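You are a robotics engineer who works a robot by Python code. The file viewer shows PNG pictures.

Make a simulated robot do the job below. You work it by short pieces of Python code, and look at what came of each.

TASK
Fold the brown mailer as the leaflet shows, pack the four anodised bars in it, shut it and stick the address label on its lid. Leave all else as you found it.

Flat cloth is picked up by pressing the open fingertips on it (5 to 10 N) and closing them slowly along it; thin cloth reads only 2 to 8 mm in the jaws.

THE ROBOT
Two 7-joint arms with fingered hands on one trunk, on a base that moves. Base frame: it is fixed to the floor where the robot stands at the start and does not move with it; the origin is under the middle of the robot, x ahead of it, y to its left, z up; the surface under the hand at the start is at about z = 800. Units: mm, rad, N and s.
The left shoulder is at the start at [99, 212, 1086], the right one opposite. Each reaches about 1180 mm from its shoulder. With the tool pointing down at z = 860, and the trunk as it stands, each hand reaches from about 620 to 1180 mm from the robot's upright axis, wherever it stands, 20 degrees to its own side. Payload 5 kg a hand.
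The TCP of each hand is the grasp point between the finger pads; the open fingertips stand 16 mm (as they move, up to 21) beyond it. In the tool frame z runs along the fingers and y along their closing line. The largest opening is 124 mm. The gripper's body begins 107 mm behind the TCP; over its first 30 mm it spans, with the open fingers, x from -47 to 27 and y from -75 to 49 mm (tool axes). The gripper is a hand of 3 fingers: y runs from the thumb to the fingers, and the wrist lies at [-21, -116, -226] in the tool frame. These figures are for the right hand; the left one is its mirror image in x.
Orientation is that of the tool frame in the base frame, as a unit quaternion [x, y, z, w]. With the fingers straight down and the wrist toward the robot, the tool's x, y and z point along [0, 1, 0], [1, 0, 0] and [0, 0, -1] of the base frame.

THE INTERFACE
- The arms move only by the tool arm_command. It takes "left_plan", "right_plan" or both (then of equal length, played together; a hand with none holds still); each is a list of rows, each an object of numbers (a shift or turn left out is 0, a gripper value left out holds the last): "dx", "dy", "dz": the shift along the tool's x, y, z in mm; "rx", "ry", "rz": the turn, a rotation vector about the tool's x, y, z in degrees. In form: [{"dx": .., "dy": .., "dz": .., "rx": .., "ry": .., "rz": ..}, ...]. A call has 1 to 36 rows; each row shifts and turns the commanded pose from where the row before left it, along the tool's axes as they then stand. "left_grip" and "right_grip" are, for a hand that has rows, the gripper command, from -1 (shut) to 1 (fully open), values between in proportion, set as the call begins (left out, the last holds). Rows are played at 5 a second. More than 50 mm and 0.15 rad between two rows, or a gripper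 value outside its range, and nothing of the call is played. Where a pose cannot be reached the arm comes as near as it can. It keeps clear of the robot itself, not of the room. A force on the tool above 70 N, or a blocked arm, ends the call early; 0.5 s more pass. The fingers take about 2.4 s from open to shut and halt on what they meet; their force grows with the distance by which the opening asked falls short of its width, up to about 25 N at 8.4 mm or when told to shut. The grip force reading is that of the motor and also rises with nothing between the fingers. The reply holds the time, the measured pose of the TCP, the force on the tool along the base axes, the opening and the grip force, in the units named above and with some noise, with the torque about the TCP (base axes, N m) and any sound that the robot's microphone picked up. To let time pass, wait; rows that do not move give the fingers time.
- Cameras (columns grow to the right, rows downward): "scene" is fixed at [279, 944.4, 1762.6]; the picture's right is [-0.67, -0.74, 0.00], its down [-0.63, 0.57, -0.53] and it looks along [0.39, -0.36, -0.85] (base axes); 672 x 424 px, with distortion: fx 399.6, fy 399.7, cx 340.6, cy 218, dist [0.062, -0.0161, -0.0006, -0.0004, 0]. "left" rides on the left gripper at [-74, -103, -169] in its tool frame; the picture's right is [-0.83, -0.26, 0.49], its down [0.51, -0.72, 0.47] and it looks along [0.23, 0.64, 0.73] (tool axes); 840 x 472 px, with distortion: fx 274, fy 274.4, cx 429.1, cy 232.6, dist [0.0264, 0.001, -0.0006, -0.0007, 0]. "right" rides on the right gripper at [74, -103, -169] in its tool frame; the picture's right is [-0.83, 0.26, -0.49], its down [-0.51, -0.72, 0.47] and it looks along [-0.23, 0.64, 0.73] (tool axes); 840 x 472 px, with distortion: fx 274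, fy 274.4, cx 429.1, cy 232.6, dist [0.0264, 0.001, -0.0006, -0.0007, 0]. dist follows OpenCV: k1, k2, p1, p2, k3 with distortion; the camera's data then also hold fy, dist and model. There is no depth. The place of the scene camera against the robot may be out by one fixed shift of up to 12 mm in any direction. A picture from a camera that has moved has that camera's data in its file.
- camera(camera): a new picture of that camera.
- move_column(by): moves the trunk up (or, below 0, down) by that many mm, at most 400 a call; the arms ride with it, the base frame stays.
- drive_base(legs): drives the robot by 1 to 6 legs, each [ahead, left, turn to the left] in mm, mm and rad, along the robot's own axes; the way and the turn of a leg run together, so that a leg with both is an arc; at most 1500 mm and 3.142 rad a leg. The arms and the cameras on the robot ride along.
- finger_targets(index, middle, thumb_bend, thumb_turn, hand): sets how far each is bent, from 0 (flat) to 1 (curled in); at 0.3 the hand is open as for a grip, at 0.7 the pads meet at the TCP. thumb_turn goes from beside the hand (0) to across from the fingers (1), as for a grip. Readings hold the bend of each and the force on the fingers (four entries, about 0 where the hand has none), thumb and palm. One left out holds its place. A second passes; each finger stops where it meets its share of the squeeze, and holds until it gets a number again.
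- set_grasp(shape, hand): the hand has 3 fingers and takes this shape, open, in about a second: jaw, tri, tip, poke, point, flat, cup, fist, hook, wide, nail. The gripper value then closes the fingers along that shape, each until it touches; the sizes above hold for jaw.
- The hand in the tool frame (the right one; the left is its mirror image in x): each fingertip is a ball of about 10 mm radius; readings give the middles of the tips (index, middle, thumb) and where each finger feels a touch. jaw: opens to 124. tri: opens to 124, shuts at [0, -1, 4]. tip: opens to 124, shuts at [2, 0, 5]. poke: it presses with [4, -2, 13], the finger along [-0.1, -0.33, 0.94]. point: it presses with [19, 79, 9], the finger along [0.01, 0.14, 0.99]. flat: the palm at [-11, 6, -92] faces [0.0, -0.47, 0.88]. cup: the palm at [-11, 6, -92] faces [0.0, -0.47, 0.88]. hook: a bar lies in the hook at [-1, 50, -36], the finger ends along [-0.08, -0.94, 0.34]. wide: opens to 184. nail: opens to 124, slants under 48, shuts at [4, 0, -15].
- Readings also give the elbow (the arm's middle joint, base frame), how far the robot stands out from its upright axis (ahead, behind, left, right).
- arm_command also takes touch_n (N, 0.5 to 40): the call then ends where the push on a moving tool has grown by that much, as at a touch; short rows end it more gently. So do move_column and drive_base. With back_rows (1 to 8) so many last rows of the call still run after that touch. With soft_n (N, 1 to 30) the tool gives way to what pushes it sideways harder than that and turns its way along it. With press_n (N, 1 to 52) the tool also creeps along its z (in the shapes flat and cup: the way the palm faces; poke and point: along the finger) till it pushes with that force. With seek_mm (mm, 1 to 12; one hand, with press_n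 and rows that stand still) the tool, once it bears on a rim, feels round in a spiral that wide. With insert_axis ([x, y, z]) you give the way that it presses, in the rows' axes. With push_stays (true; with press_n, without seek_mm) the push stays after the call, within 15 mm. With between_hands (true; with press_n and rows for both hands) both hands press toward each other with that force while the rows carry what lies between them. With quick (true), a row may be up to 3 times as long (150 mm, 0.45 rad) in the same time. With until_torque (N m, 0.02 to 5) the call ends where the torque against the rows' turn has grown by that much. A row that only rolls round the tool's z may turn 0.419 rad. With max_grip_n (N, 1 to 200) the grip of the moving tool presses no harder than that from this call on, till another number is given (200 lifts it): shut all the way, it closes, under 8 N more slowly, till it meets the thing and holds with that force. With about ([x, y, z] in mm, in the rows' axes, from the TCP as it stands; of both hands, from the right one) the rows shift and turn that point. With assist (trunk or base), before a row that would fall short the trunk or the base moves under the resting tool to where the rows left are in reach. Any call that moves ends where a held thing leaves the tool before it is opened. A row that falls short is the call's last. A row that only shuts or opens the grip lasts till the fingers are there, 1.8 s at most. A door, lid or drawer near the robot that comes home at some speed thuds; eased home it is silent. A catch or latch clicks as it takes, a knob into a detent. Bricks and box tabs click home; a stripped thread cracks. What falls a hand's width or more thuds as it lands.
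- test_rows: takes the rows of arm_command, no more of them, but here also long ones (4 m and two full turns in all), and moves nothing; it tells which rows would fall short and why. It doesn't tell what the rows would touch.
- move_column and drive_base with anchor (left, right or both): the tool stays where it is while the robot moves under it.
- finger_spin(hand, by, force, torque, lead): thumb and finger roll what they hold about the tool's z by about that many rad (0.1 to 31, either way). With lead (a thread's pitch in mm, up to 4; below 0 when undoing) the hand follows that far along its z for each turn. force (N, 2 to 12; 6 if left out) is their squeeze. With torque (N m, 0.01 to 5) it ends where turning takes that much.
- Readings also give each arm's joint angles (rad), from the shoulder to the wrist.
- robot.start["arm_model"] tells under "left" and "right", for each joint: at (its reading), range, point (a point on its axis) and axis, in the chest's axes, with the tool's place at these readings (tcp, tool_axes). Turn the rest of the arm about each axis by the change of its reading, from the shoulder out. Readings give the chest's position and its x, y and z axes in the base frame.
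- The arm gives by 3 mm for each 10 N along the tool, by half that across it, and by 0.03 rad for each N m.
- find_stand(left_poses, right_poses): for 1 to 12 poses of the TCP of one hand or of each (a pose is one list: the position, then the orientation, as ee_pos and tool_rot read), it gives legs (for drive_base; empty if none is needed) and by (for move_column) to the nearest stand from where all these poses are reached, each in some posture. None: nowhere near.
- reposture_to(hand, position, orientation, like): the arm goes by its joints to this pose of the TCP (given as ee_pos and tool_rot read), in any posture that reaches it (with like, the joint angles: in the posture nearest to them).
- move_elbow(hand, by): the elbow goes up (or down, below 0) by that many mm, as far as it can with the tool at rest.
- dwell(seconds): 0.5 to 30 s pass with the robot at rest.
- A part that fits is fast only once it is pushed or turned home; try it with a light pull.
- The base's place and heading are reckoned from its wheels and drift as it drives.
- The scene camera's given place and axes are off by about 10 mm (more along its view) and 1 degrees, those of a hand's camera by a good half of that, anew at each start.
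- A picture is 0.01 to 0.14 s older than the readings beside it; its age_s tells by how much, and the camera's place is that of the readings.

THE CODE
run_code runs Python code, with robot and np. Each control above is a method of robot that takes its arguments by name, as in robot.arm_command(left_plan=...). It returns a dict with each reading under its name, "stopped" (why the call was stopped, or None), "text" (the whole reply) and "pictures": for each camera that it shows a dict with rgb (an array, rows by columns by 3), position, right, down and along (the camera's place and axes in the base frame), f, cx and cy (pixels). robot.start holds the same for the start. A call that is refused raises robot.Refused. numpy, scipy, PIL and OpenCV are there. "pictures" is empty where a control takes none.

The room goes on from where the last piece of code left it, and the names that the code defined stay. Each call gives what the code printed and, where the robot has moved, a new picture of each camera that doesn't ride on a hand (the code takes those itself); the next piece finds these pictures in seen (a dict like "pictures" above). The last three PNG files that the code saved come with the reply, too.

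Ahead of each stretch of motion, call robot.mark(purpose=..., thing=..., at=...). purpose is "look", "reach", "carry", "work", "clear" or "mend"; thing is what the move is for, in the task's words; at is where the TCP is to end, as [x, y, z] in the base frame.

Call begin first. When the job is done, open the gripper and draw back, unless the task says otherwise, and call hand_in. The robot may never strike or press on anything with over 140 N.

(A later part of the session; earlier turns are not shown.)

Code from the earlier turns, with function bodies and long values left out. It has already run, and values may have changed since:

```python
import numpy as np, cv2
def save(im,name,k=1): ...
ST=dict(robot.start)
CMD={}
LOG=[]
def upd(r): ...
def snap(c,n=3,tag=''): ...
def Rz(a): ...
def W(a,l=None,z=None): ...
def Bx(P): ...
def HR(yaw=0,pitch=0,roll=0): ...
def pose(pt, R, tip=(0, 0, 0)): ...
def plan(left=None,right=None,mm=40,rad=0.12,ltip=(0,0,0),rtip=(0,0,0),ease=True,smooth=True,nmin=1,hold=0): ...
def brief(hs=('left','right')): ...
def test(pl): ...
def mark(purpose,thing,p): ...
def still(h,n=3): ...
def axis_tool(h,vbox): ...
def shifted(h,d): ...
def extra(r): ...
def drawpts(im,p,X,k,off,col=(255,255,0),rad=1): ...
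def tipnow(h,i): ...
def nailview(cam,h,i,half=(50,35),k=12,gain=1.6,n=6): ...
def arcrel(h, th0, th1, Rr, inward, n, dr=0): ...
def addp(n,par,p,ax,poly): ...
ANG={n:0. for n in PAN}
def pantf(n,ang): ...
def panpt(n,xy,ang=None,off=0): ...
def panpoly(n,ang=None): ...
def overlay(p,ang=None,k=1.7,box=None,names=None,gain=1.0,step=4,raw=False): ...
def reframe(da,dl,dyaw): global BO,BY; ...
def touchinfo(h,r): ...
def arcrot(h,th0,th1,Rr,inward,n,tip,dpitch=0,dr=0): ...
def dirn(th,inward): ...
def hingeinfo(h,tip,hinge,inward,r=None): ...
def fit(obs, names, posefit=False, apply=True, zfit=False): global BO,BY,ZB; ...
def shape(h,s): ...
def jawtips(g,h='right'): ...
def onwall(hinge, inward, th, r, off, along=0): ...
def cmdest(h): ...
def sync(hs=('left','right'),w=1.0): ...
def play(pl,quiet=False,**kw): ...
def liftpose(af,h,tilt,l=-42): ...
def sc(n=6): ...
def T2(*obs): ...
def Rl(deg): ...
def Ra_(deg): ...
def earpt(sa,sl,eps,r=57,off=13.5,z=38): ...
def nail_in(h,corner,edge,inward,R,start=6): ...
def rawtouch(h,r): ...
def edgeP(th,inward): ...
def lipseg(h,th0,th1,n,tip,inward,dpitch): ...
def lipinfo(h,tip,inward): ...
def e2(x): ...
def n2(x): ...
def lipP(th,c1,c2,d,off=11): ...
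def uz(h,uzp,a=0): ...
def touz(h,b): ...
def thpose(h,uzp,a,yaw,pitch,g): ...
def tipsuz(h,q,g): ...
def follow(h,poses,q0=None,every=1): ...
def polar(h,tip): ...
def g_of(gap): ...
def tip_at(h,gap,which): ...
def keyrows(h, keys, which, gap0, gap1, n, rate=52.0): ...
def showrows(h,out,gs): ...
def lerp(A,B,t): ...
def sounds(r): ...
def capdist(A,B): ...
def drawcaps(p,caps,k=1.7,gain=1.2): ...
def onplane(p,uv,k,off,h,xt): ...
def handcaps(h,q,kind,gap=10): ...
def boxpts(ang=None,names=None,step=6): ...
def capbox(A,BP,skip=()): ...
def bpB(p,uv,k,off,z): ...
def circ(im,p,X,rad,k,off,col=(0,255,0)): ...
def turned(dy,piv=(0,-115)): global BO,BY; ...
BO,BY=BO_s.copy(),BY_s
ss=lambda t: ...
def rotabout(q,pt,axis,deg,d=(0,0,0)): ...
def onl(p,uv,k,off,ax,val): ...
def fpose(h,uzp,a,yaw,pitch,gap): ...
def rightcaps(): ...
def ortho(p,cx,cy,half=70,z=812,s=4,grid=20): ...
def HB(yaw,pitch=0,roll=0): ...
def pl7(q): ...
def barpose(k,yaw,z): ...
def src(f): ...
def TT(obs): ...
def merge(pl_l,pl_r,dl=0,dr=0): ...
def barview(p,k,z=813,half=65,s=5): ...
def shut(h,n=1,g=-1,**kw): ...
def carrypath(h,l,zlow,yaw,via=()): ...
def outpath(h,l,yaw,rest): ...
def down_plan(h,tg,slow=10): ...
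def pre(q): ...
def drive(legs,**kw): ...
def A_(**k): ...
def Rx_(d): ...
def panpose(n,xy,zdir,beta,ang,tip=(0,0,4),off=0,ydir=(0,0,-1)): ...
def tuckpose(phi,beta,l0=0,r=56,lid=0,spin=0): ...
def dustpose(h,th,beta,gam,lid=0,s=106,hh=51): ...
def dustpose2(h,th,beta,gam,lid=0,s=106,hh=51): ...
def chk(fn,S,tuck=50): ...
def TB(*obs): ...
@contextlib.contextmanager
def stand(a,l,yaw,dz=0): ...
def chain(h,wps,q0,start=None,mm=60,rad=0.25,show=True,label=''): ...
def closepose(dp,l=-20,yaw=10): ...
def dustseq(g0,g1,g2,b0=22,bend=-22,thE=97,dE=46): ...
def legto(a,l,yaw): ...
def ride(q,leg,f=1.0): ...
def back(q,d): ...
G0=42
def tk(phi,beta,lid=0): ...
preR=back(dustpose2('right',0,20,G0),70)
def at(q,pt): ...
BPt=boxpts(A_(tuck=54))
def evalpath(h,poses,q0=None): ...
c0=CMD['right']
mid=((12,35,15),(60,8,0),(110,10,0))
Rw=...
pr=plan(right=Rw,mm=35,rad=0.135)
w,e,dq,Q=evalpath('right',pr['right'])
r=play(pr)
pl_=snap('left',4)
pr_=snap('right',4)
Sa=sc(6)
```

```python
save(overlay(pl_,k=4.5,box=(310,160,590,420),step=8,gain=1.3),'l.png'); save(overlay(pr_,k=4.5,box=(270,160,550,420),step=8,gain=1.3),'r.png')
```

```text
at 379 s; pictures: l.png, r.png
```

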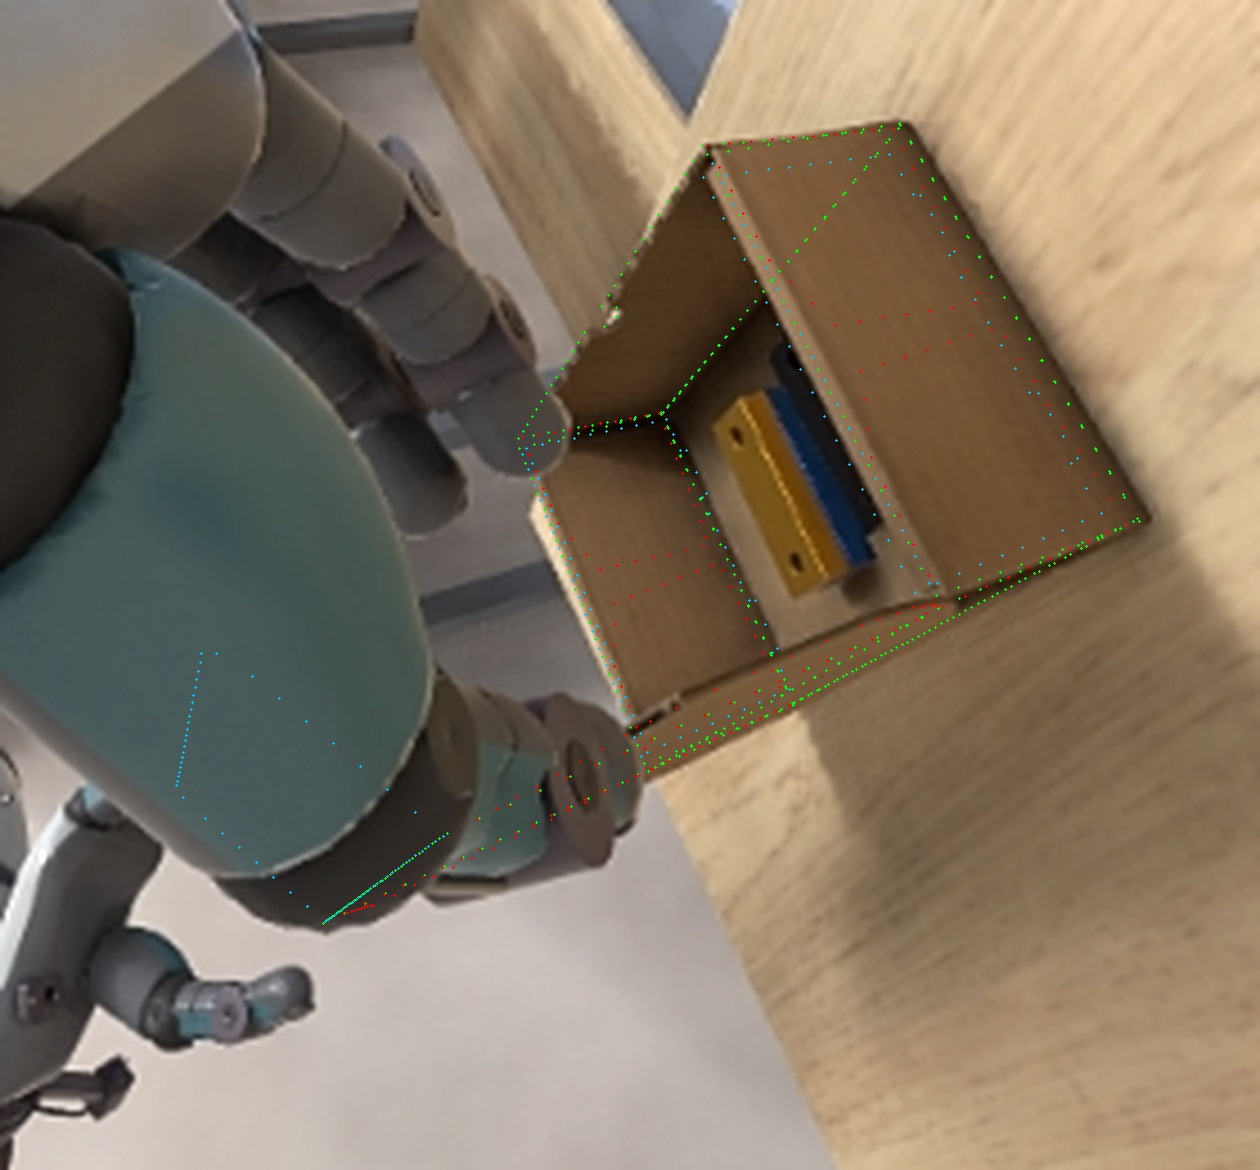

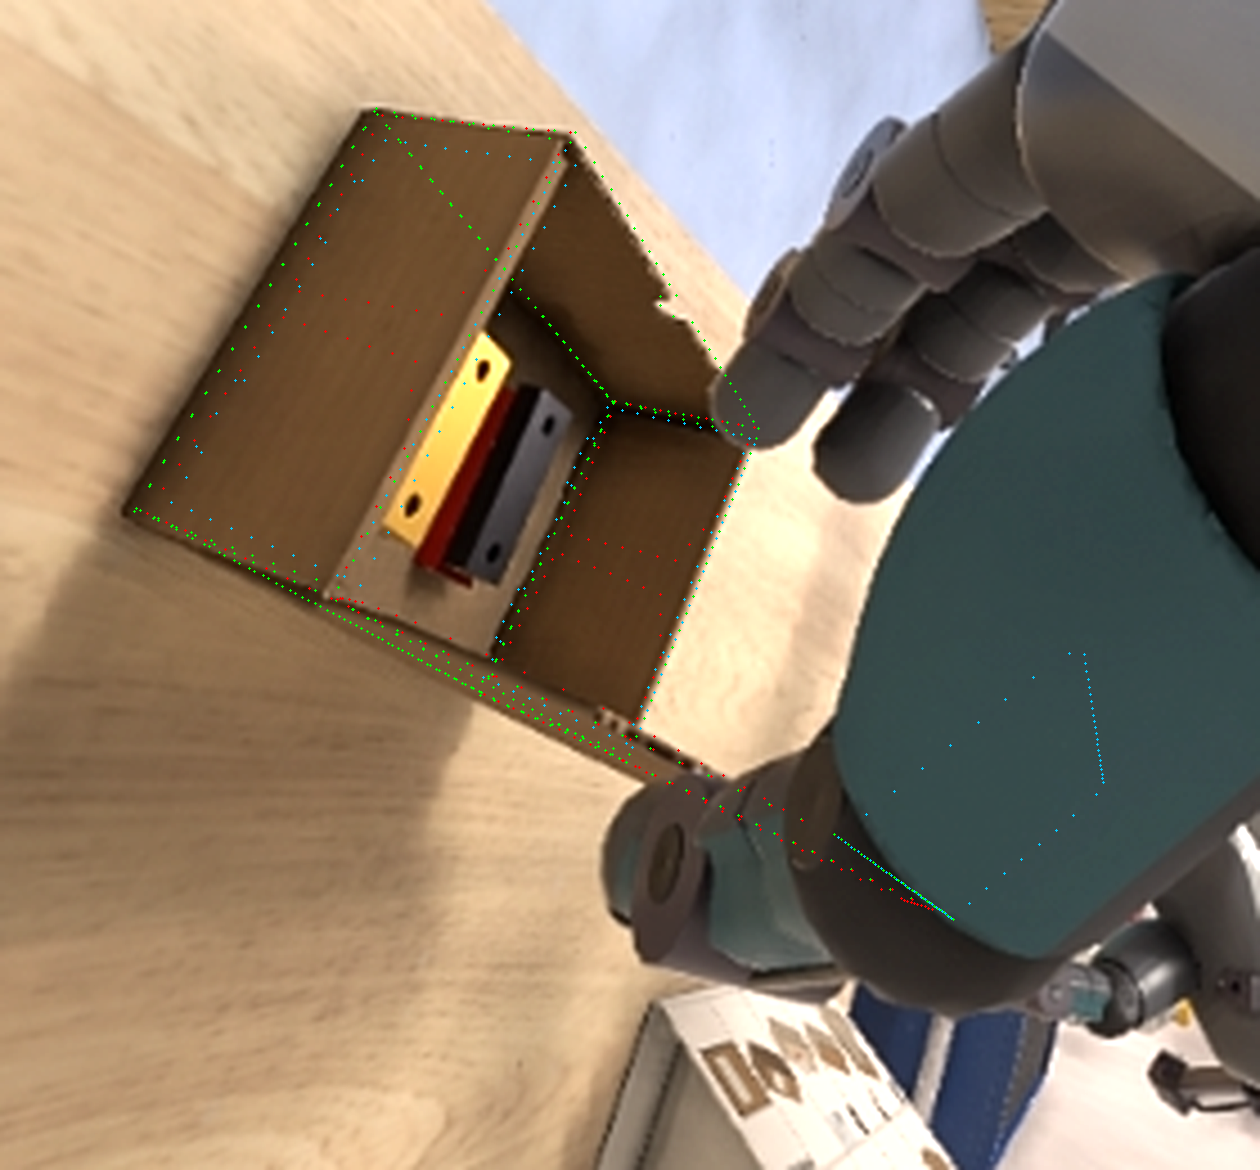

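```python
reframe(1.5,0,0)
gl,gr=dustpose2('left',0,20,G0),dustpose2('right',0,20,G0)
mark('reach','both dust flaps of the mailer',gr[0])
r=play(plan(left=[gl],right=[gr],mm=18,nmin=4),left_grip=g_of(36),right_grip=g_of(36),quiet=True); brief()
def shut2(n=2,gl=-1,gr=-1,**kw):
    r=upd(robot.arm_command(left_plan=[dict(dx=0)]*n,right_plan=[dict(dx=0)]*n,left_grip=gl,right_grip=gr,**kw)); LOG.append(r['text']); extra(r); brief(); touchinfo('left',r); touchinfo('right',r); return r
if not r['stopped']: r=shut2(2,max_grip_n=11)
pl_=snap('left',2); pr_=snap('right',2)
save(np.hstack([overlay(pl_,k=3,box=(310,120,610,420),step=8,gain=1.3),overlay(pr_,k=3,box=(250,120,550,420),step=8,gain=1.3)]),'h.png')
```

```text
L t=380.3 tcp[ 84.5 161.2 192.9] err[-0.3  0.1  0.9] 0.2deg F[ 0.1  1.5 -0.1] gap 35.1 ff[0.0, 0.0, 0.1, 0.0, 0.1, 0.0]
   tips[[59.8, 156.1, 178.4], [60.9, 140.0, 196.8], [112.1, 166.0, 196.5]] q[1.583, 0.661, -0.759, 1.363, 1.979, -1.773, -2.532] elb[-269.  486.  241.]
R t=380.3 tcp[  85.8 -160.7  189.8] err[ 0.3  0.2 -0.6] 0.2deg F[-0.3 -0.7  0.1] gap 36.9 ff[0.1, 0.0, 0.0, 0.1, 0.0, 0.0]
   tips[[61.7, -155.8, 175.6], [62.5, -139.5, 193.4], [114.8, -166.2, 191.8]] q[1.934, 0.806, -1.398, 1.36, 2.347, -1.506, -2.717] elb[-270. -534.  362.]
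  >> left_mean force: [-0.13, -0.09, 0.0] | left_touch: [[-8.9, 1.2, 7.2], [15.4, 0.6, 7.2], [-0.4, -4.4, 0.1]] | right_mean force: [-0.04, -0.11, 0.13] | right_touch: [[9.1, 0.9, 5.8], [-14.4, 0.5, 7.6], [0.1, -4.8, 0.4]]
L t=382.7 tcp[ 84.2 160.9 193. ] err[-0.6 -0.1  1. ] 0.3deg F[-0.2 -0.4 -0.4] gap 2.7 ff[6.3, 2.1, 0.1, 0.0, 8.4, 0.0]
   tips[[78.4, 161.9, 181.4], [79.2, 146.2, 200.2], [98.5, 162.0, 193.0]] q[1.583, 0.661, -0.759, 1.363, 1.981, -1.775, -2.532] elb[-269.  486.  241.]
R t=382.7 tcp[  85.4 -160.7  189.9] err[-0.1  0.2 -0.5] 0.2deg F[-0.5  0.   1.1] gap 2.9 ff[4.1, 5.3, 0.0, 0.0, 8.5, 0.0]
   tips[[78.3, -161.0, 179.9], [81.1, -145.6, 196.7], [98.4, -162.2, 190.3]] q[1.934, 0.806, -1.398, 1.36, 2.347, -1.508, -2.719] elb[-270. -534.  362.]
  touch left 0 rel ball (box axes) [ 6.5 -0.3  0.1] at [ 84.9 161.6 181.5]
  touch left 1 rel ball (box axes) [ 7.4 -0.8 -0.6] at [ 86.5 145.4 199.6]
  touch left 2 rel ball (box axes) [-10.1   0.2   0.4] at [ 88.4 162.2 193.4]
  touch right 0 rel ball (box axes) [ 7.6 -1.5 -0.7] at [  85.9 -162.5  179.2]
  touch right 1 rel ball (box axes) [ 6.8 -0.1 -1.1] at [  87.8 -145.7  195.6]
  touch right 2 rel ball (box axes) [-8.3  0.4  0.1] at [  90.1 -161.7  190.4]
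at 383 s; pictures: scene, h.png
```

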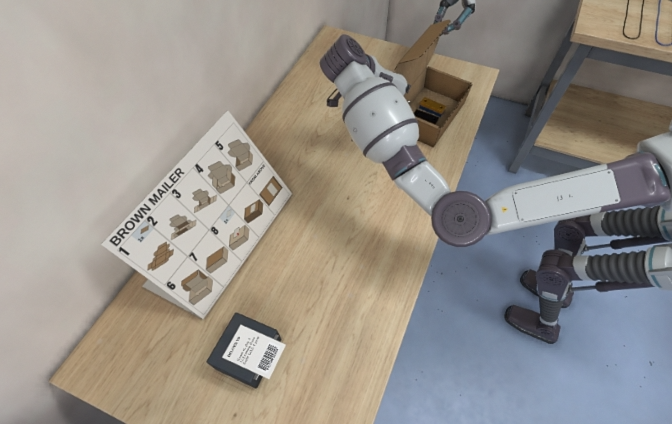

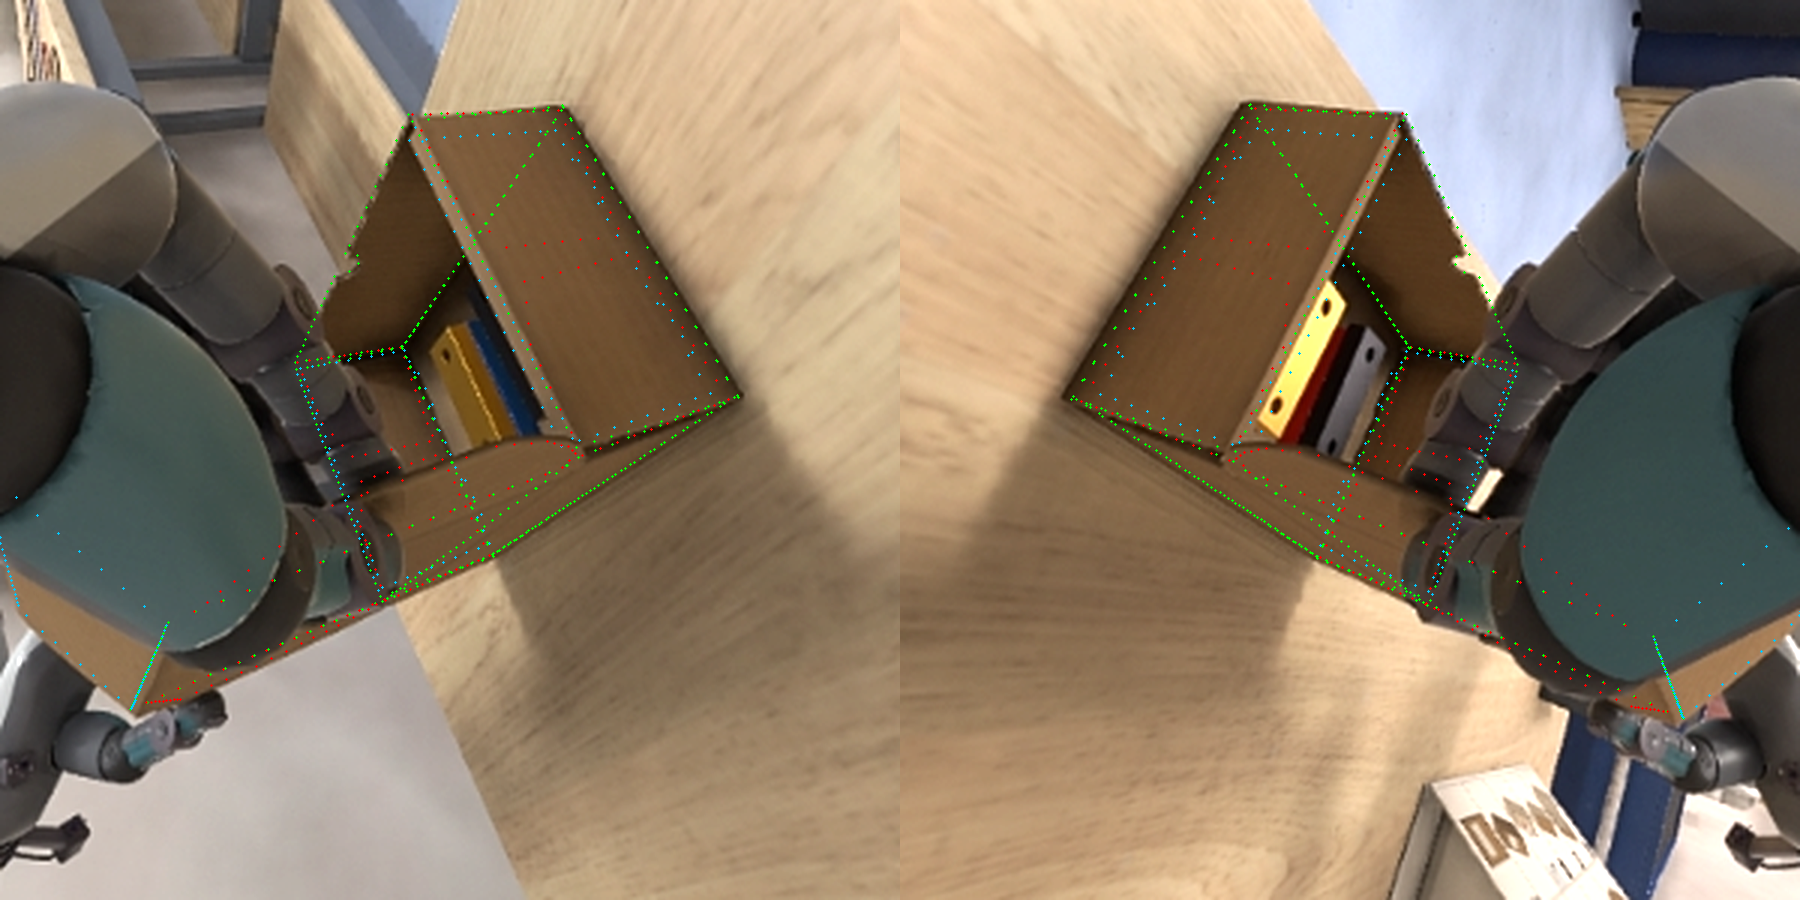

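```python
def dp(h,th,b,g,d,bias=0,hh=52,s=107):
    q=dustpose2(h,th,b,g,d,s=s,hh=hh); sg=1 if h=='left' else -1
    return (q[0]+Rz(BY)@np.array([0,-sg*bias,0.]),q[1])
S1=[(15,22,42,-1,1),(30,19,42,-2,4),(45,12,42,-1,4),(62,2,42,0,3)]
P=plan(left=[dp('left',*s) for s in S1],right=[dp('right',*s) for s in S1],mm=5.5,rad=0.07,ltip=(0,0,4),rtip=(0,0,4))
print(len(P['left']),[Bx(dp('right',*s)[0]).round() for s in S1])
mark('work','both dust flaps of the mailer',dp('right',97,-22,42,0)[0])
r=play(P); touchinfo('left',r); touchinfo('right',r); print(ST['left_ft_torque'],ST['right_ft_torque'])
def look2(ang,k=3,gain=1.3):
    global pl_,pr_,Sa
    pl_=snap('left',2); pr_=snap('right',2); Sa=sc(4)
    save(np.hstack([overlay(pl_,ang,k=k,box=(310,120,640,440),step=8,gain=gain),overlay(pr_,ang,k=k,box=(220,120,550,440),step=8,gain=gain)]),'h.png')
    save(overlay(Sa,ang,k=6,box=(350,0,510,160),step=6),'s.png')
look2(A_(dfL=60,dfR=60))
```

```text
15 [array([  73., -159.,  193.]), array([  62., -150.,  194.]), array([  49., -142.,  195.]), array([  38., -130.,  195.])]
  >> left_touch: [[-8.0, -1.0, 5.1], [14.7, -0.1, 5.2], [-1.4, -4.3, 3.1]] | right_touch: [[8.9, -0.5, 3.9], [-15.0, -1.3, 4.2], [1.0, -4.1, 2.6]]
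L t=386.2 tcp[ 38.6 130.  193.3] err[ 0.6 -0.1 -1.5] 0.2deg F[0.7 0.3 0.8] gap 1.6 ff[5.0, 2.6, 0.0, 0.0, 9.2, 0.1]
   tips[[32.6, 126.0, 183.6], [47.3, 117.5, 201.2], [45.6, 139.7, 191.2]] q[1.379, 0.88, -0.717, 1.909, 1.695, -1.084, -1.566] elb[-362.  564.  215.]
R t=386.2 tcp[  37.5 -129.4  193.5] err[-0.5  0.8 -1.3] 0.4deg F[-0.4 -1.  -2.1] gap 2.0 ff[3.0, 4.1, 0.0, 0.0, 8.3, 0.0]
   tips[[31.2, -125.0, 184.7], [46.7, -118.6, 200.9], [43.8, -139.9, 190.8]] q[1.988, 1.051, -1.529, 1.909, 2.061, -0.696, -1.719] elb[-353. -609.  381.]
  touch left 0 rel ball (box axes) [4.6 5.8 0.5] at [ 37.3 131.8 184. ]
  touch left 1 rel ball (box axes) [ 3.9  6.3 -1. ] at [ 51.2 123.9 200.1]
  touch left 2 rel ball (box axes) [-4.  -6.4 -1.1] at [ 41.6 133.4 190.1]
  touch right 0 rel ball (box axes) [ 3.3 -6.4 -0.3] at [  34.6 -131.4  184.5]
  touch right 1 rel ball (box axes) [ 3.5 -5.9  0.2] at [  50.2 -124.4  201.1]
  touch right 2 rel ball (box axes) [-3.4  7.3  0.2] at [  40.4 -132.5  191. ]
[0.0, -0.01, 0.05] [-0.03, -0.02, 0.0]
at 386 s; pictures: scene, h.png, s.png
```

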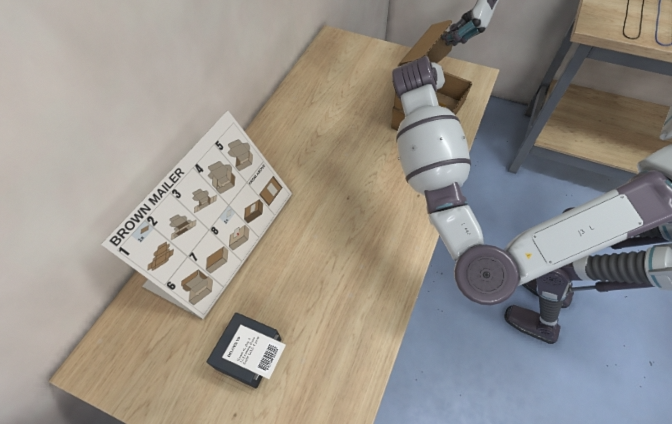

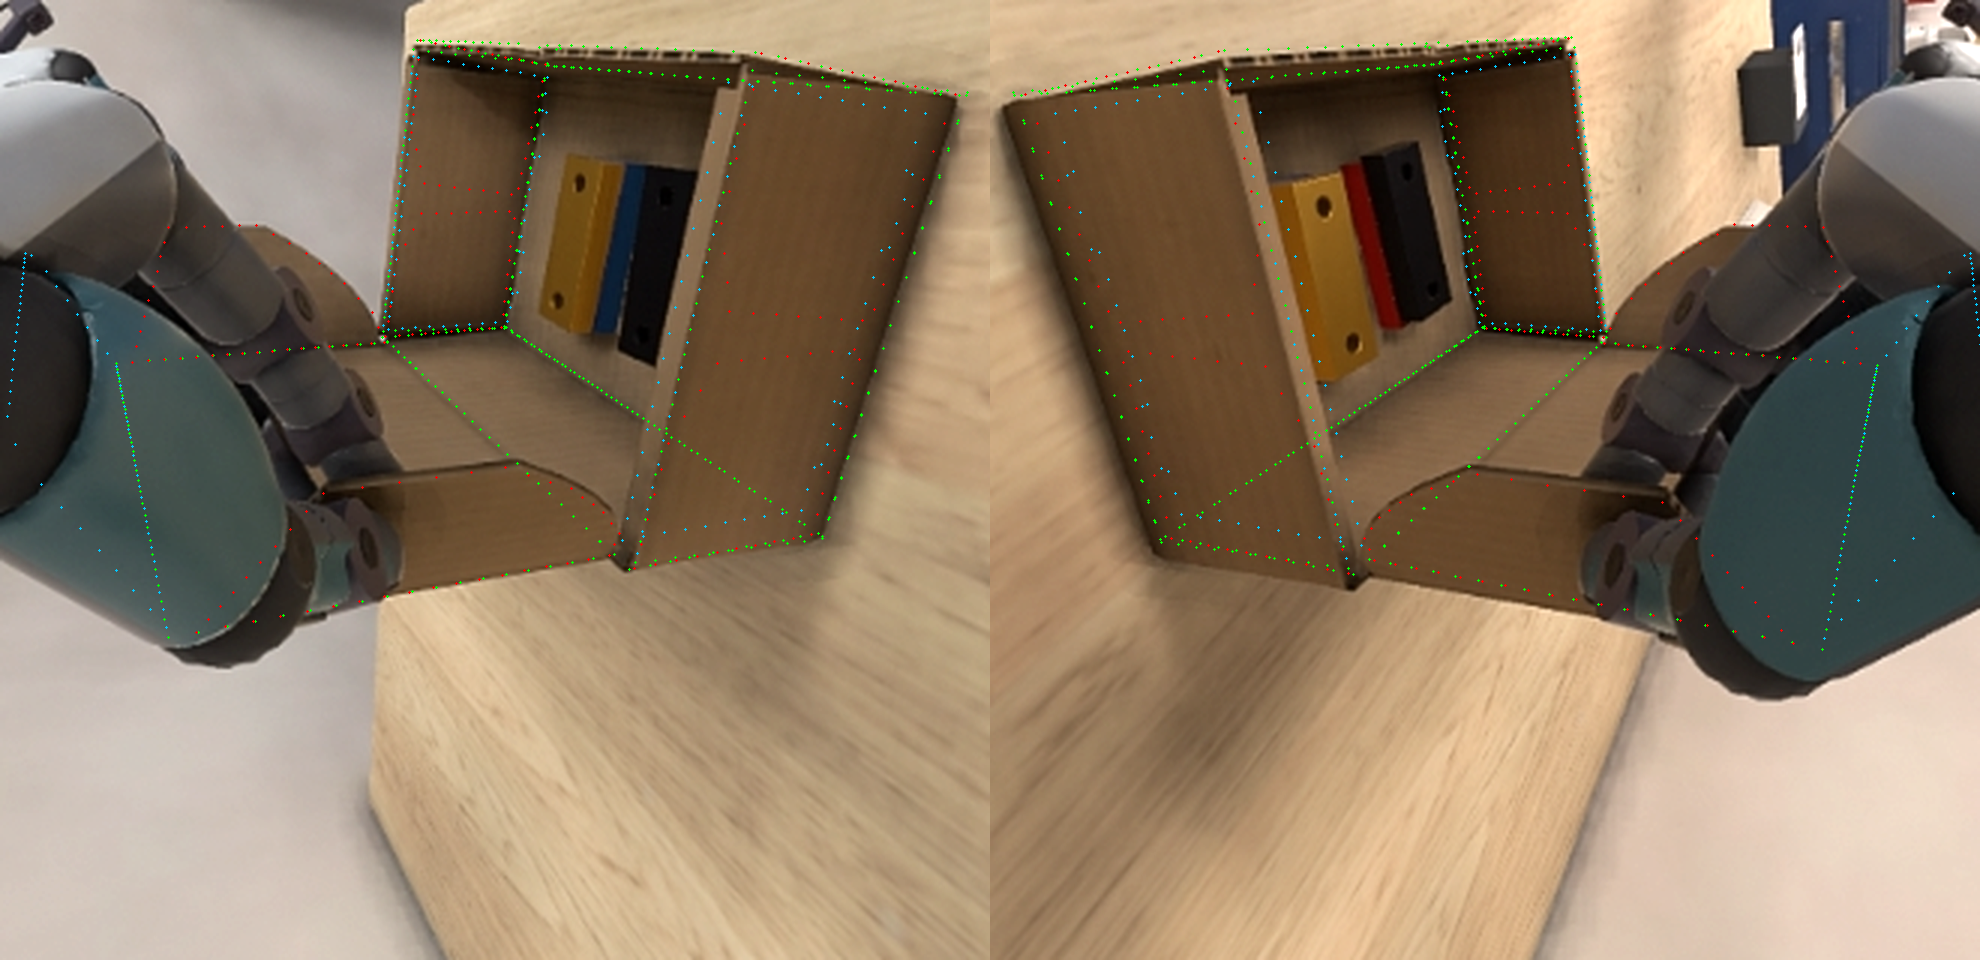

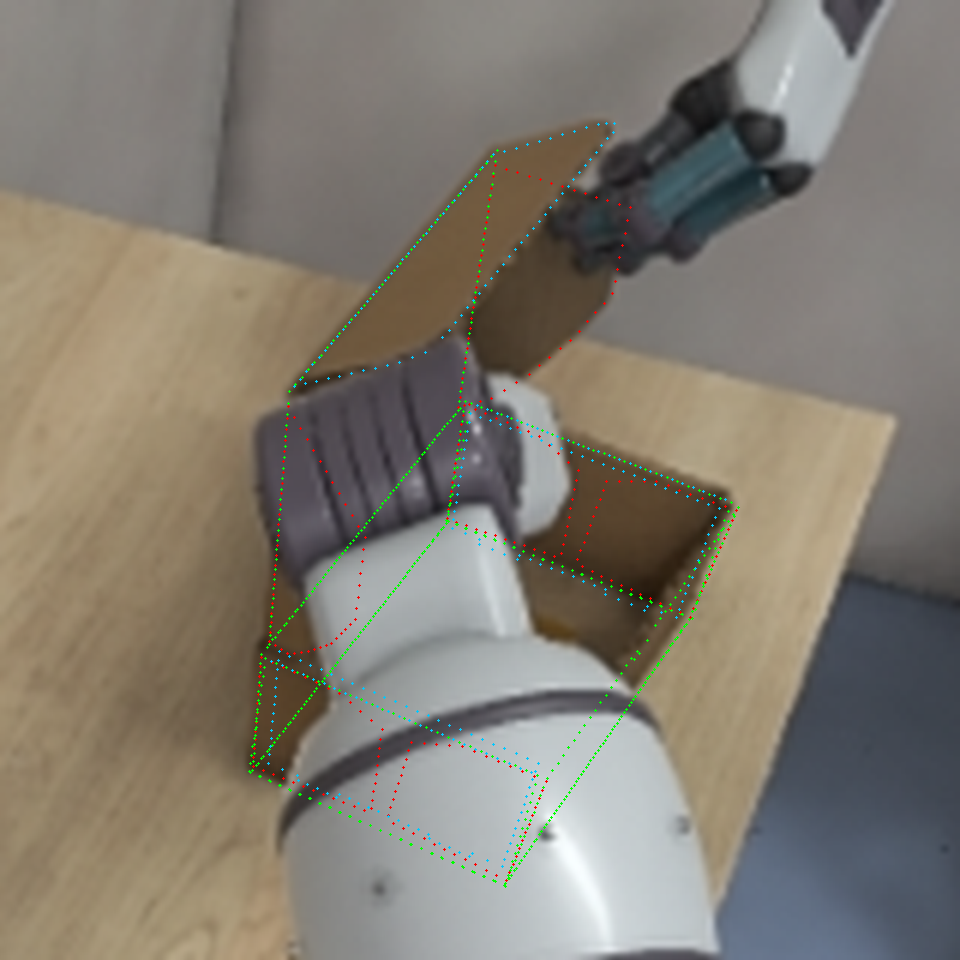

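```python
reframe(1.0,-1.0,0)
S2=[(80,-10,42,0,2),(98,-20,42,0,2)]
P=plan(left=[dp('left',*s) for s in S2],right=[dp('right',*s) for s in S2],mm=7,rad=0.08,ltip=(0,0,4),rtip=(0,0,4))
r=play(P); touchinfo('left',r); touchinfo('right',r); print(ST['left_ft_torque'],ST['right_ft_torque'])
look2(A_(dfL=98,dfR=98))
```

```text
>> left_touch: [[-7.7, 0.9, 2.2], [15.4, 0.9, 2.7], [-0.7, -4.4, 5.3]] | right_touch: [[9.7, -0.7, 2.5], [-15.4, 0.6, 1.8], [-0.1, -5.1, 5.8]]
L t=388.1 tcp[ 30.   99.  196.4] err[-2.1 -0.2  1.5] 0.2deg F[-0.4  2.9  0. ] gap 1.2 ff[5.7, 3.0, 0.1, 0.0, 10.7, 0.0]
   tips[[25.0, 90.6, 189.0], [43.4, 92.2, 205.2], [33.2, 109.7, 191.7]] q[1.258, 0.894, -0.707, 2.066, 1.349, -0.763, -1.028] elb[-391.  573.  193.]
R t=388.1 tcp[  32.4 -100.3  193.5] err[ 0.3 -1.  -1.4] 0.2deg F[ 1.  -3.2 -1.9] gap 2.1 ff[3.9, 5.0, 0.1, 0.1, 10.6, 0.0]
   tips[[28.0, -92.1, 186.4], [45.5, -93.6, 202.4], [34.7, -111.3, 188.0]] q[2.094, 1.077, -1.759, 2.065, 1.51, -0.243, -0.897] elb[-367. -615.  404.]
  touch left 0 rel ball (box axes) [1.  6.4 0.7] at [ 26.   96.9 189.7]
  touch left 1 rel ball (box axes) [-0.8  6.7  0.5] at [ 42.6  98.9 205.7]
  touch left 2 rel ball (box axes) [ 0.5 -7.8 -0.3] at [ 33.7 102.  191.3]
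  touch right 0 rel ball (box axes) [-0.6 -7.3 -1.6] at [ 27.5 -99.5 184.8]
  touch right 1 rel ball (box axes) [-1.1 -7.1  0.9] at [  44.4 -100.6  203.3]
  touch right 2 rel ball (box axes) [2.4 7.5 0.5] at [  37.1 -103.8  188.5]
[0.05, 0.06, 0.03] [-0.08, 0.02, -0.06]
at 388 s; pictures: scene, h.png, s.png
```

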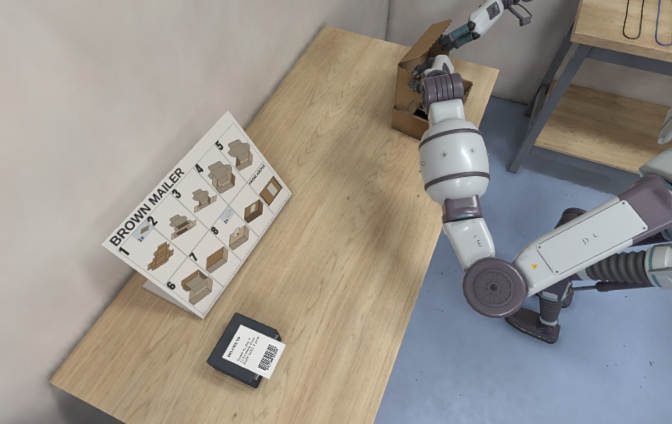

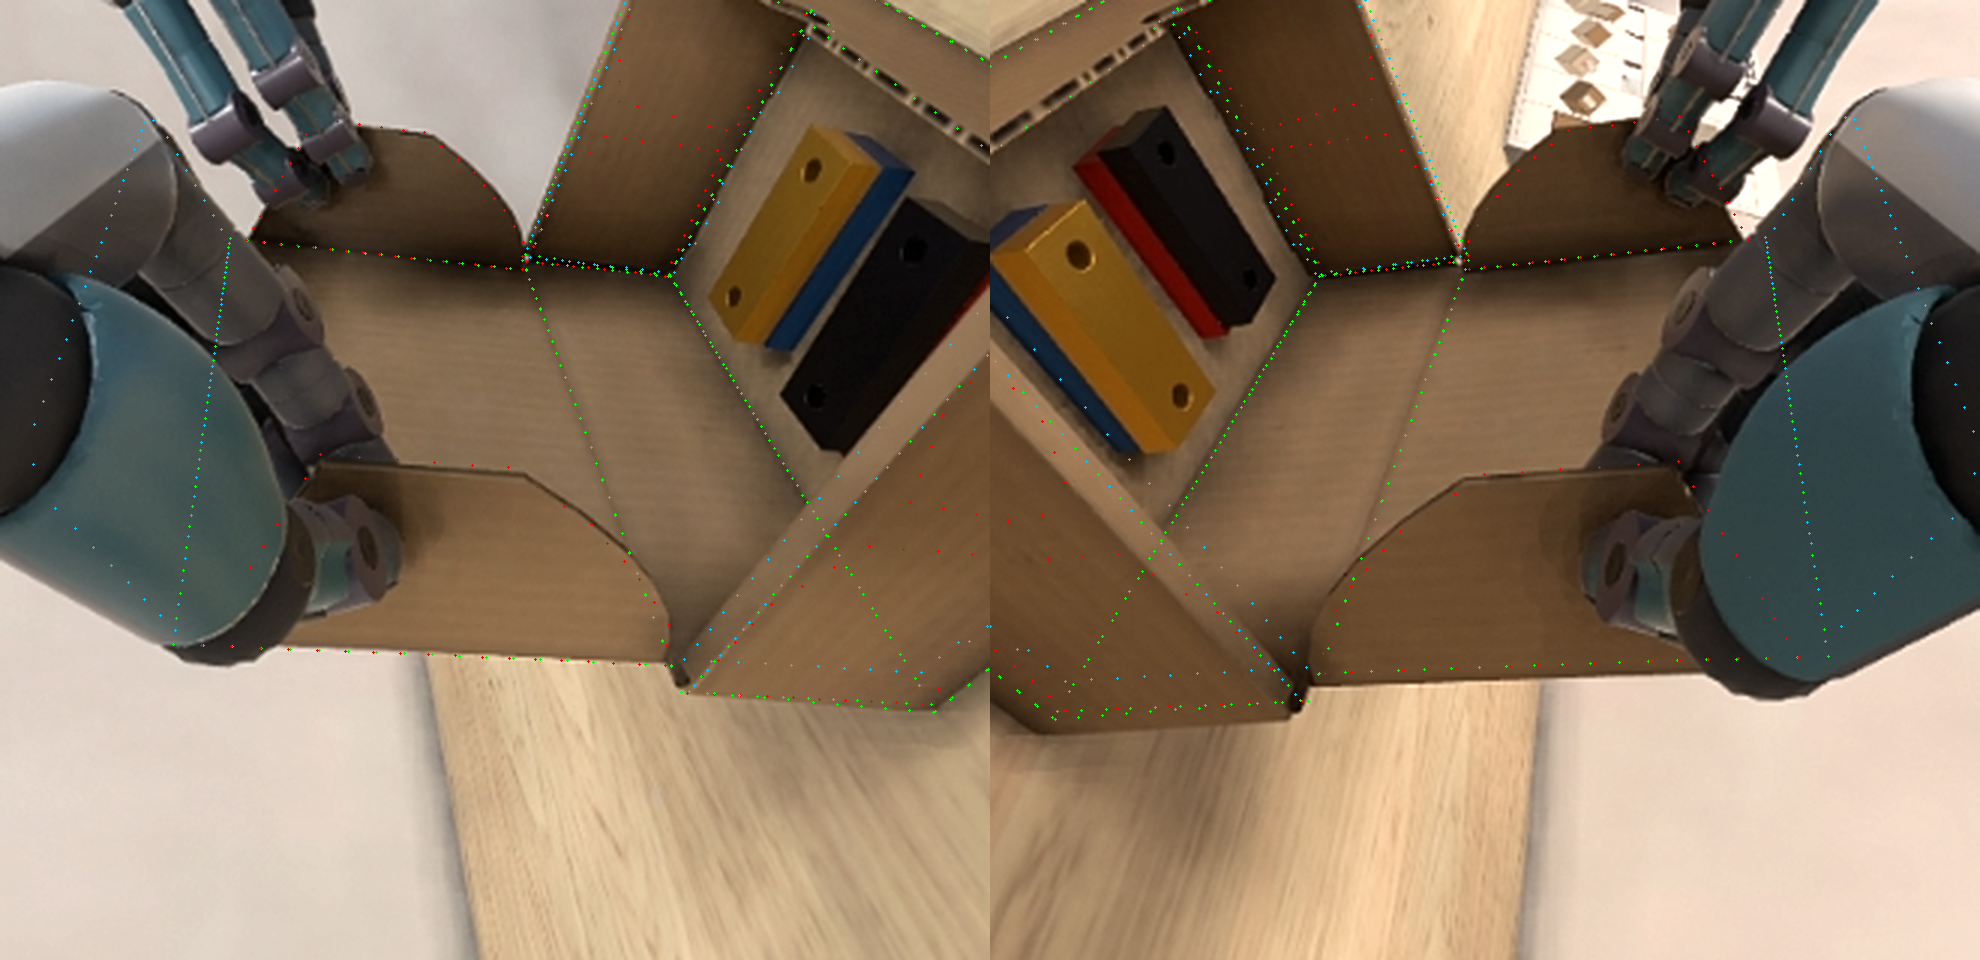

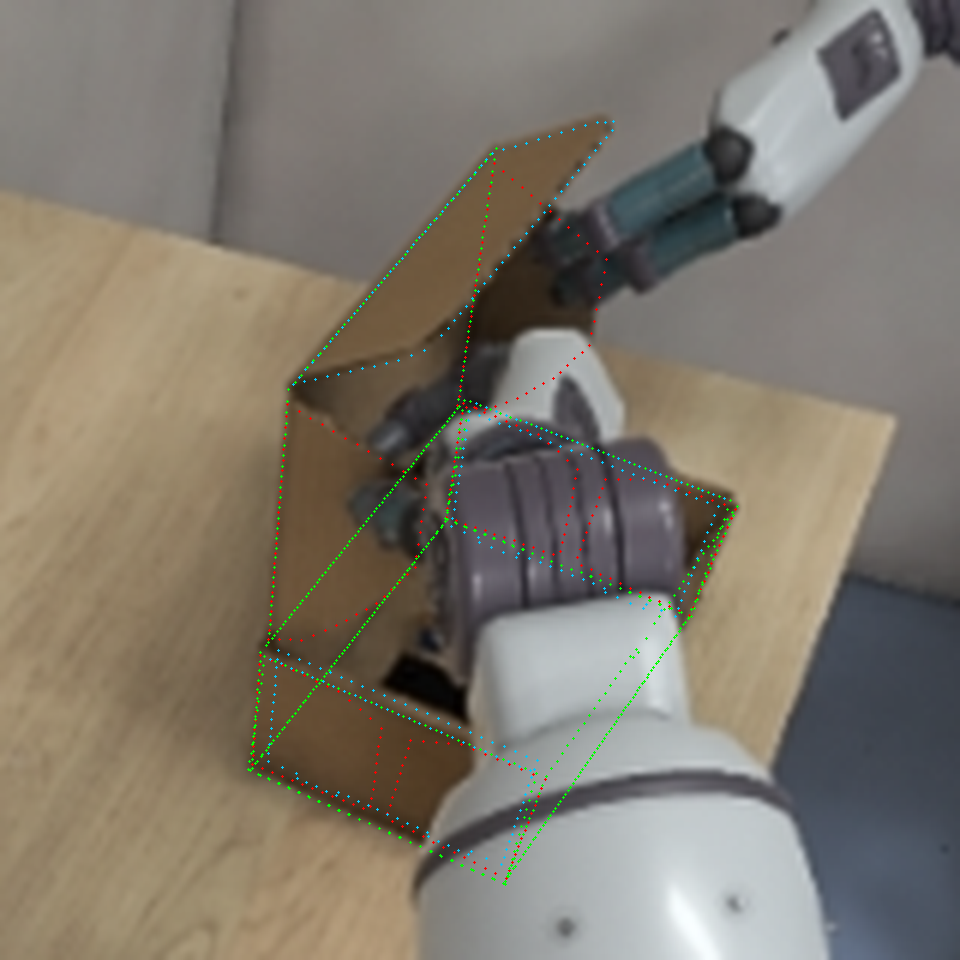

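```python
for gE,bE,dE in [(46,-20,45),(50,-20,45),(50,-26,45)]:
    S3=[(98,np.interp(d,[0,dE],[-20,bE]),np.interp(d,[0,dE],[42,gE]),d,2) for d in np.linspace(0,dE,6)[1:]]
    P=plan(left=[dp('left',*s) for s in S3],right=[dp('right',*s) for s in S3],mm=8,rad=0.07,ltip=(0,0,4),rtip=(0,0,4))
    ang=A_(dfL=98,dfR=98,lid=dE); B=handcaps('right',P['right'][-1],'jaw',2)
    print(gE,bE,len(P['left']),Bx(P['right'][-1][0]).round(),'tuck',capbox(B,boxpts(ang,['lid','tuck'])),'walls',capbox(B,boxpts(ang,['front','sideR','brR'])),'cam',Bx(B[4][0]).round(),'wrist',Bx(B[3][0]).round())
    follow('left',P['left'],every=4); follow('right',P['right'],every=3)
```

```text
46 -20 14 [-33. -99. 128.] tuck (14.7, (9, 'tuck')) walls (30.4, (6, 'front')) cam [-176. -233.   49.] wrist [-222. -269.  144.]
   0 [ 1.24  0.9  -0.7   2.08  1.33 -0.74 -1.03] err 0.0 margin 0.43 elbow [-396.  574.  192.] wrist [-107.  267.  329.]
   4 [ 1.08  0.95 -0.68  2.18  1.16 -0.53 -1.11] err 0.0 margin 0.33 elbow [-443.  590.  175.] wrist [-157.  268.  279.]
   8 [ 0.91  0.97 -0.66  2.23  0.97 -0.3  -1.22] err 0.0 margin 0.29 elbow [-489.  595.  154.] wrist [-197.  268.  218.]
   12 [ 0.8   0.98 -0.7   2.2   0.84 -0.05 -1.37] err 0.0 margin 0.31 elbow [-519.  596.  141.] wrist [-220.  269.  153.]
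   13 [ 0.79  0.98 -0.71  2.19  0.83 -0.02 -1.38] err 0.0 margin 0.32 elbow [-521.  596.  140.] wrist [-222.  269.  145.]
   0 [ 2.07  1.08 -1.75  2.08  1.41 -0.23 -0.83] err 0.0 margin 0.43 elbow [-369. -617.  400.] wrist [-106. -268.  328.]
   3 [ 1.79  1.13 -1.5   2.16  0.93 -0.22 -0.6 ] err 0.0 margin 0.35 elbow [-398. -628.  342.] wrist [-145. -268.  294.]
   6 [ 1.42  1.13 -1.2   2.21  0.56 -0.2  -0.51] err 0.0 margin 0.30 elbow [-433. -630.  276.] wrist [-178. -268.  250.]
   9 [ 1.08  1.09 -0.93  2.23  0.29 -0.14 -0.54] err 0.0 margin 0.29 elbow [-473. -621.  211.] wrist [-204. -268.  202.]
   12 [ 0.83  1.01 -0.75  2.2   0.13 -0.03 -0.64] err 0.0 margin 0.31 elbow [-512. -602.  154.] wrist [-220. -269.  153.]
   13 [ 0.8   0.99 -0.72  2.19  0.11 -0.01 -0.66] err 0.0 margin 0.32 elbow [-518. -598.  146.] wrist [-222. -269.  145.]
50 -20 14 [-33. -99. 128.] tuck (10.1, (9, 'tuck')) walls (31.1, (13, 'brR')) cam [-181. -233.   59.] wrist [-220. -271.  156.]
   0 [ 1.24  0.9  -0.7   2.08  1.33 -0.74 -1.03] err 0.0 margin 0.43 elbow [-396.  574.  192.] wrist [-107.  267.  329.]
   4 [ 1.09  0.95 -0.68  2.18  1.17 -0.55 -1.1 ] err 0.0 margin 0.33 elbow [-441.  589.  176.] wrist [-154.  268.  283.]
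   8 [ 0.93  0.98 -0.67  2.22  1.01 -0.33 -1.2 ] err 0.0 margin 0.29 elbow [-484.  596.  158.] wrist [-193.  269.  225.]
   12 [ 0.82  0.99 -0.7   2.21  0.89 -0.1  -1.34] err 0.0 margin 0.31 elbow [-514.  599.  147.] wrist [-217.  270.  164.]
   13 [ 0.81  0.99 -0.71  2.2   0.88 -0.07 -1.35] err 0.0 margin 0.31 elbow [-516.  599.  146.] wrist [-219.  270.  157.]
   0 [ 2.08  1.08 -1.75  2.08  1.42 -0.23 -0.84] err 0.0 margin 0.43 elbow [-369. -617.  401.] wrist [-105. -268.  328.]
   3 [ 1.81  1.13 -1.52  2.16  0.97 -0.22 -0.61] err 0.0 margin 0.35 elbow [-396. -628.  348.] wrist [-142. -268.  296.]
   6 [ 1.47  1.14 -1.25  2.21  0.61 -0.2  -0.51] err 0.0 margin 0.30 elbow [-428. -631.  287.] wrist [-175. -269.  256.]
   9 [ 1.15  1.1  -0.99  2.23  0.35 -0.15 -0.52] err 0.0 margin 0.29 elbow [-465. -625.  226.] wrist [-201. -270.  210.]
   12 [ 0.9   1.04 -0.8   2.21  0.19 -0.06 -0.6 ] err 0.0 margin 0.30 elbow [-502. -610.  172.] wrist [-217. -270.  164.]
   13 [ 0.86  1.02 -0.78  2.2   0.17 -0.04 -0.62] err 0.0 margin 0.31 elbow [-508. -606.  164.] wrist [-219. -270.  157.]
50 -26 14 [ -33. -100.  128.] tuck (10.6, (9, 'tuck')) walls (31.0, (13, 'brR')) cam [-165. -247.   55.] wrist [-201. -290.  152.]
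   0 [ 1.24  0.9  -0.7   2.08  1.34 -0.74 -1.04] err 0.0 margin 0.43 elbow [-396.  574.  192.] wrist [-106.  268.  329.]
   4 [ 1.09  0.96 -0.69  2.16  1.28 -0.52 -1.19] err 0.0 margin 0.35 elbow [-443.  592.  180.] wrist [-149.  275.  279.]
   8 [ 0.99  1.02 -0.74  2.19  1.34 -0.25 -1.49] err 0.0 margin 0.32 elbow [-479.  609.  182.] wrist [-182.  282.  220.]
   12 [ 0.71  0.89 -0.51  2.16  1.83 -0.28 -2.31] err 0.0 margin 0.36 elbow [-534.  574.  107.] wrist [-200.  288.  159.]
   13 [ 0.67  0.86 -0.47  2.15  1.87 -0.31 -2.39] err 0.0 margin 0.36 elbow [-543.  565.   94.] wrist [-201.  289.  152.]
   0 [ 2.08  1.08 -1.75  2.08  1.44 -0.23 -0.86] err 0.0 margin 0.43 elbow [-369. -617.  402.] wrist [-105. -269.  328.]
   3 [ 1.86  1.13 -1.58  2.15  1.07 -0.17 -0.7 ] err 0.0 margin 0.37 elbow [-395. -629.  356.] wrist [-139. -273.  293.]
   6 [ 1.54  1.15 -1.32  2.18  0.79 -0.11 -0.67] err 0.0 margin 0.33 elbow [-427. -634.  300.] wrist [-167. -279.  251.]
   9 [ 1.25  1.14 -1.11  2.19  0.62 -0.02 -0.76] err 0.0 margin 0.33 elbow [-458. -632.  250.] wrist [-188. -284.  205.]
   12 [ 1.07  1.11 -1.    2.16  0.53  0.1  -0.88] err 0.0 margin 0.36 elbow [-481. -626.  216.] wrist [-199. -289.  159.]
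   13 [ 1.05  1.11 -0.99  2.15  0.52  0.13 -0.9 ] err 0.0 margin 0.36 elbow [-484. -625.  212.] wrist [-201. -289.  152.]
at 388 s; pictures: none, as the robot has not moved
```

```python
dE=45
def low(h,d): return dp(h,98,np.interp(d,[0,dE],[-20,-18 if h=='left' else -28]),np.interp(d,[0,dE],[42,50]),d,2)
ds=[9,18,27]
P=plan(left=[low('left',d) for d in ds],right=[low('right',d) for d in ds],mm=8,rad=0.07,ltip=(0,0,4),rtip=(0,0,4))
follow('right',P['right']+[low('right',d) for d in (31,35,40,45)],every=3)
mark('work','lid of the mailer, dust flaps going inside the side walls',low('right',45)[0])
r=play(P); touchinfo('left',r); touchinfo('right',r); print(ST['left_ft_torque'],ST['right_ft_torque'])
look2(A_(dfL=97,dfR=97,lid=27))
```

```text
0 [ 2.08  1.08 -1.75  2.08  1.45 -0.22 -0.86] err 0.0 margin 0.43 elbow [-369. -617.  402.] wrist [-105. -269.  328.]
   3 [ 1.88  1.14 -1.6   2.14  1.11 -0.15 -0.74] err 0.0 margin 0.37 elbow [-395. -629.  360.] wrist [-138. -275.  292.]
   6 [ 1.58  1.16 -1.37  2.18  0.87 -0.08 -0.74] err 0.0 margin 0.34 elbow [-425. -635.  307.] wrist [-165. -282.  249.]
   9 [ 1.37  1.16 -1.23  2.18  0.76  0.01 -0.82] err 0.0 margin 0.34 elbow [-447. -635.  273.] wrist [-180. -287.  213.]
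   12 [ 1.18  1.14 -1.15  2.13  0.65  0.2  -1.  ] err 0.0 margin 0.38 elbow [-469. -631.  238.] wrist [-194. -295.  151.]
  >> left_touch: [[-7.8, -1.1, 2.0], [16.4, 0.3, 3.8], [-0.3, -3.9, 5.9]] | right_touch: [[9.0, 0.9, 0.8], [-15.2, 0.2, 2.0], [-0.6, -5.2, 6.4]]
L t=390.3 tcp[-14.   98.6 163.2] err[-0.6 -0.5  2.3] 0.4deg F[-0.   2.   2.7] gap 1.8 ff[5.0, 4.0, 0.0, 0.0, 10.2, 0.0]
   tips[[-15.6, 90.1, 154.5], [-4.9, 92.0, 176.5], [-9.3, 109.4, 160.0]] q[0.953, 0.965, -0.658, 2.231, 0.981, -0.394, -1.129] elb[-476.  595.  159.]
R t=390.3 tcp[ -13.9 -101.6  163.1] err[-0.6 -2.   2.3] 0.3deg F[ 0.8 -2.6  1.2] gap 2.1 ff[4.5, 6.3, 0.0, 0.1, 12.4, 0.0]
   tips[[-16.0, -92.6, 155.2], [-5.8, -94.3, 177.4], [-7.9, -112.0, 158.3]] q[1.477, 1.164, -1.3, 2.18, 0.756, -0.035, -0.733] elb[-436. -638.  290.]
  touch left 0 rel ball (box axes) [0.7 8.4 0.6] at [-14.9  98.4 155.1]
  touch left 1 rel ball (box axes) [0.5 7.1 0.5] at [ -4.4  99.2 177. ]
  touch left 2 rel ball (box axes) [ 1.2 -8.4  0.2] at [ -8.  101.  160.2]
  touch right 0 rel ball (box axes) [-0.8 -7.  -0.5] at [-16.9 -99.6 154.7]
  touch right 1 rel ball (box axes) [-0.7 -7.9 -0.9] at [  -6.5 -102.2  176.5]
  touch right 2 rel ball (box axes) [1.3 7.6 2.1] at [  -6.6 -104.4  160.5]
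[0.08, -0.09, 0.04] [-0.08, -0.07, -0.04]
at 390 s; pictures: scene, h.png, s.png
```

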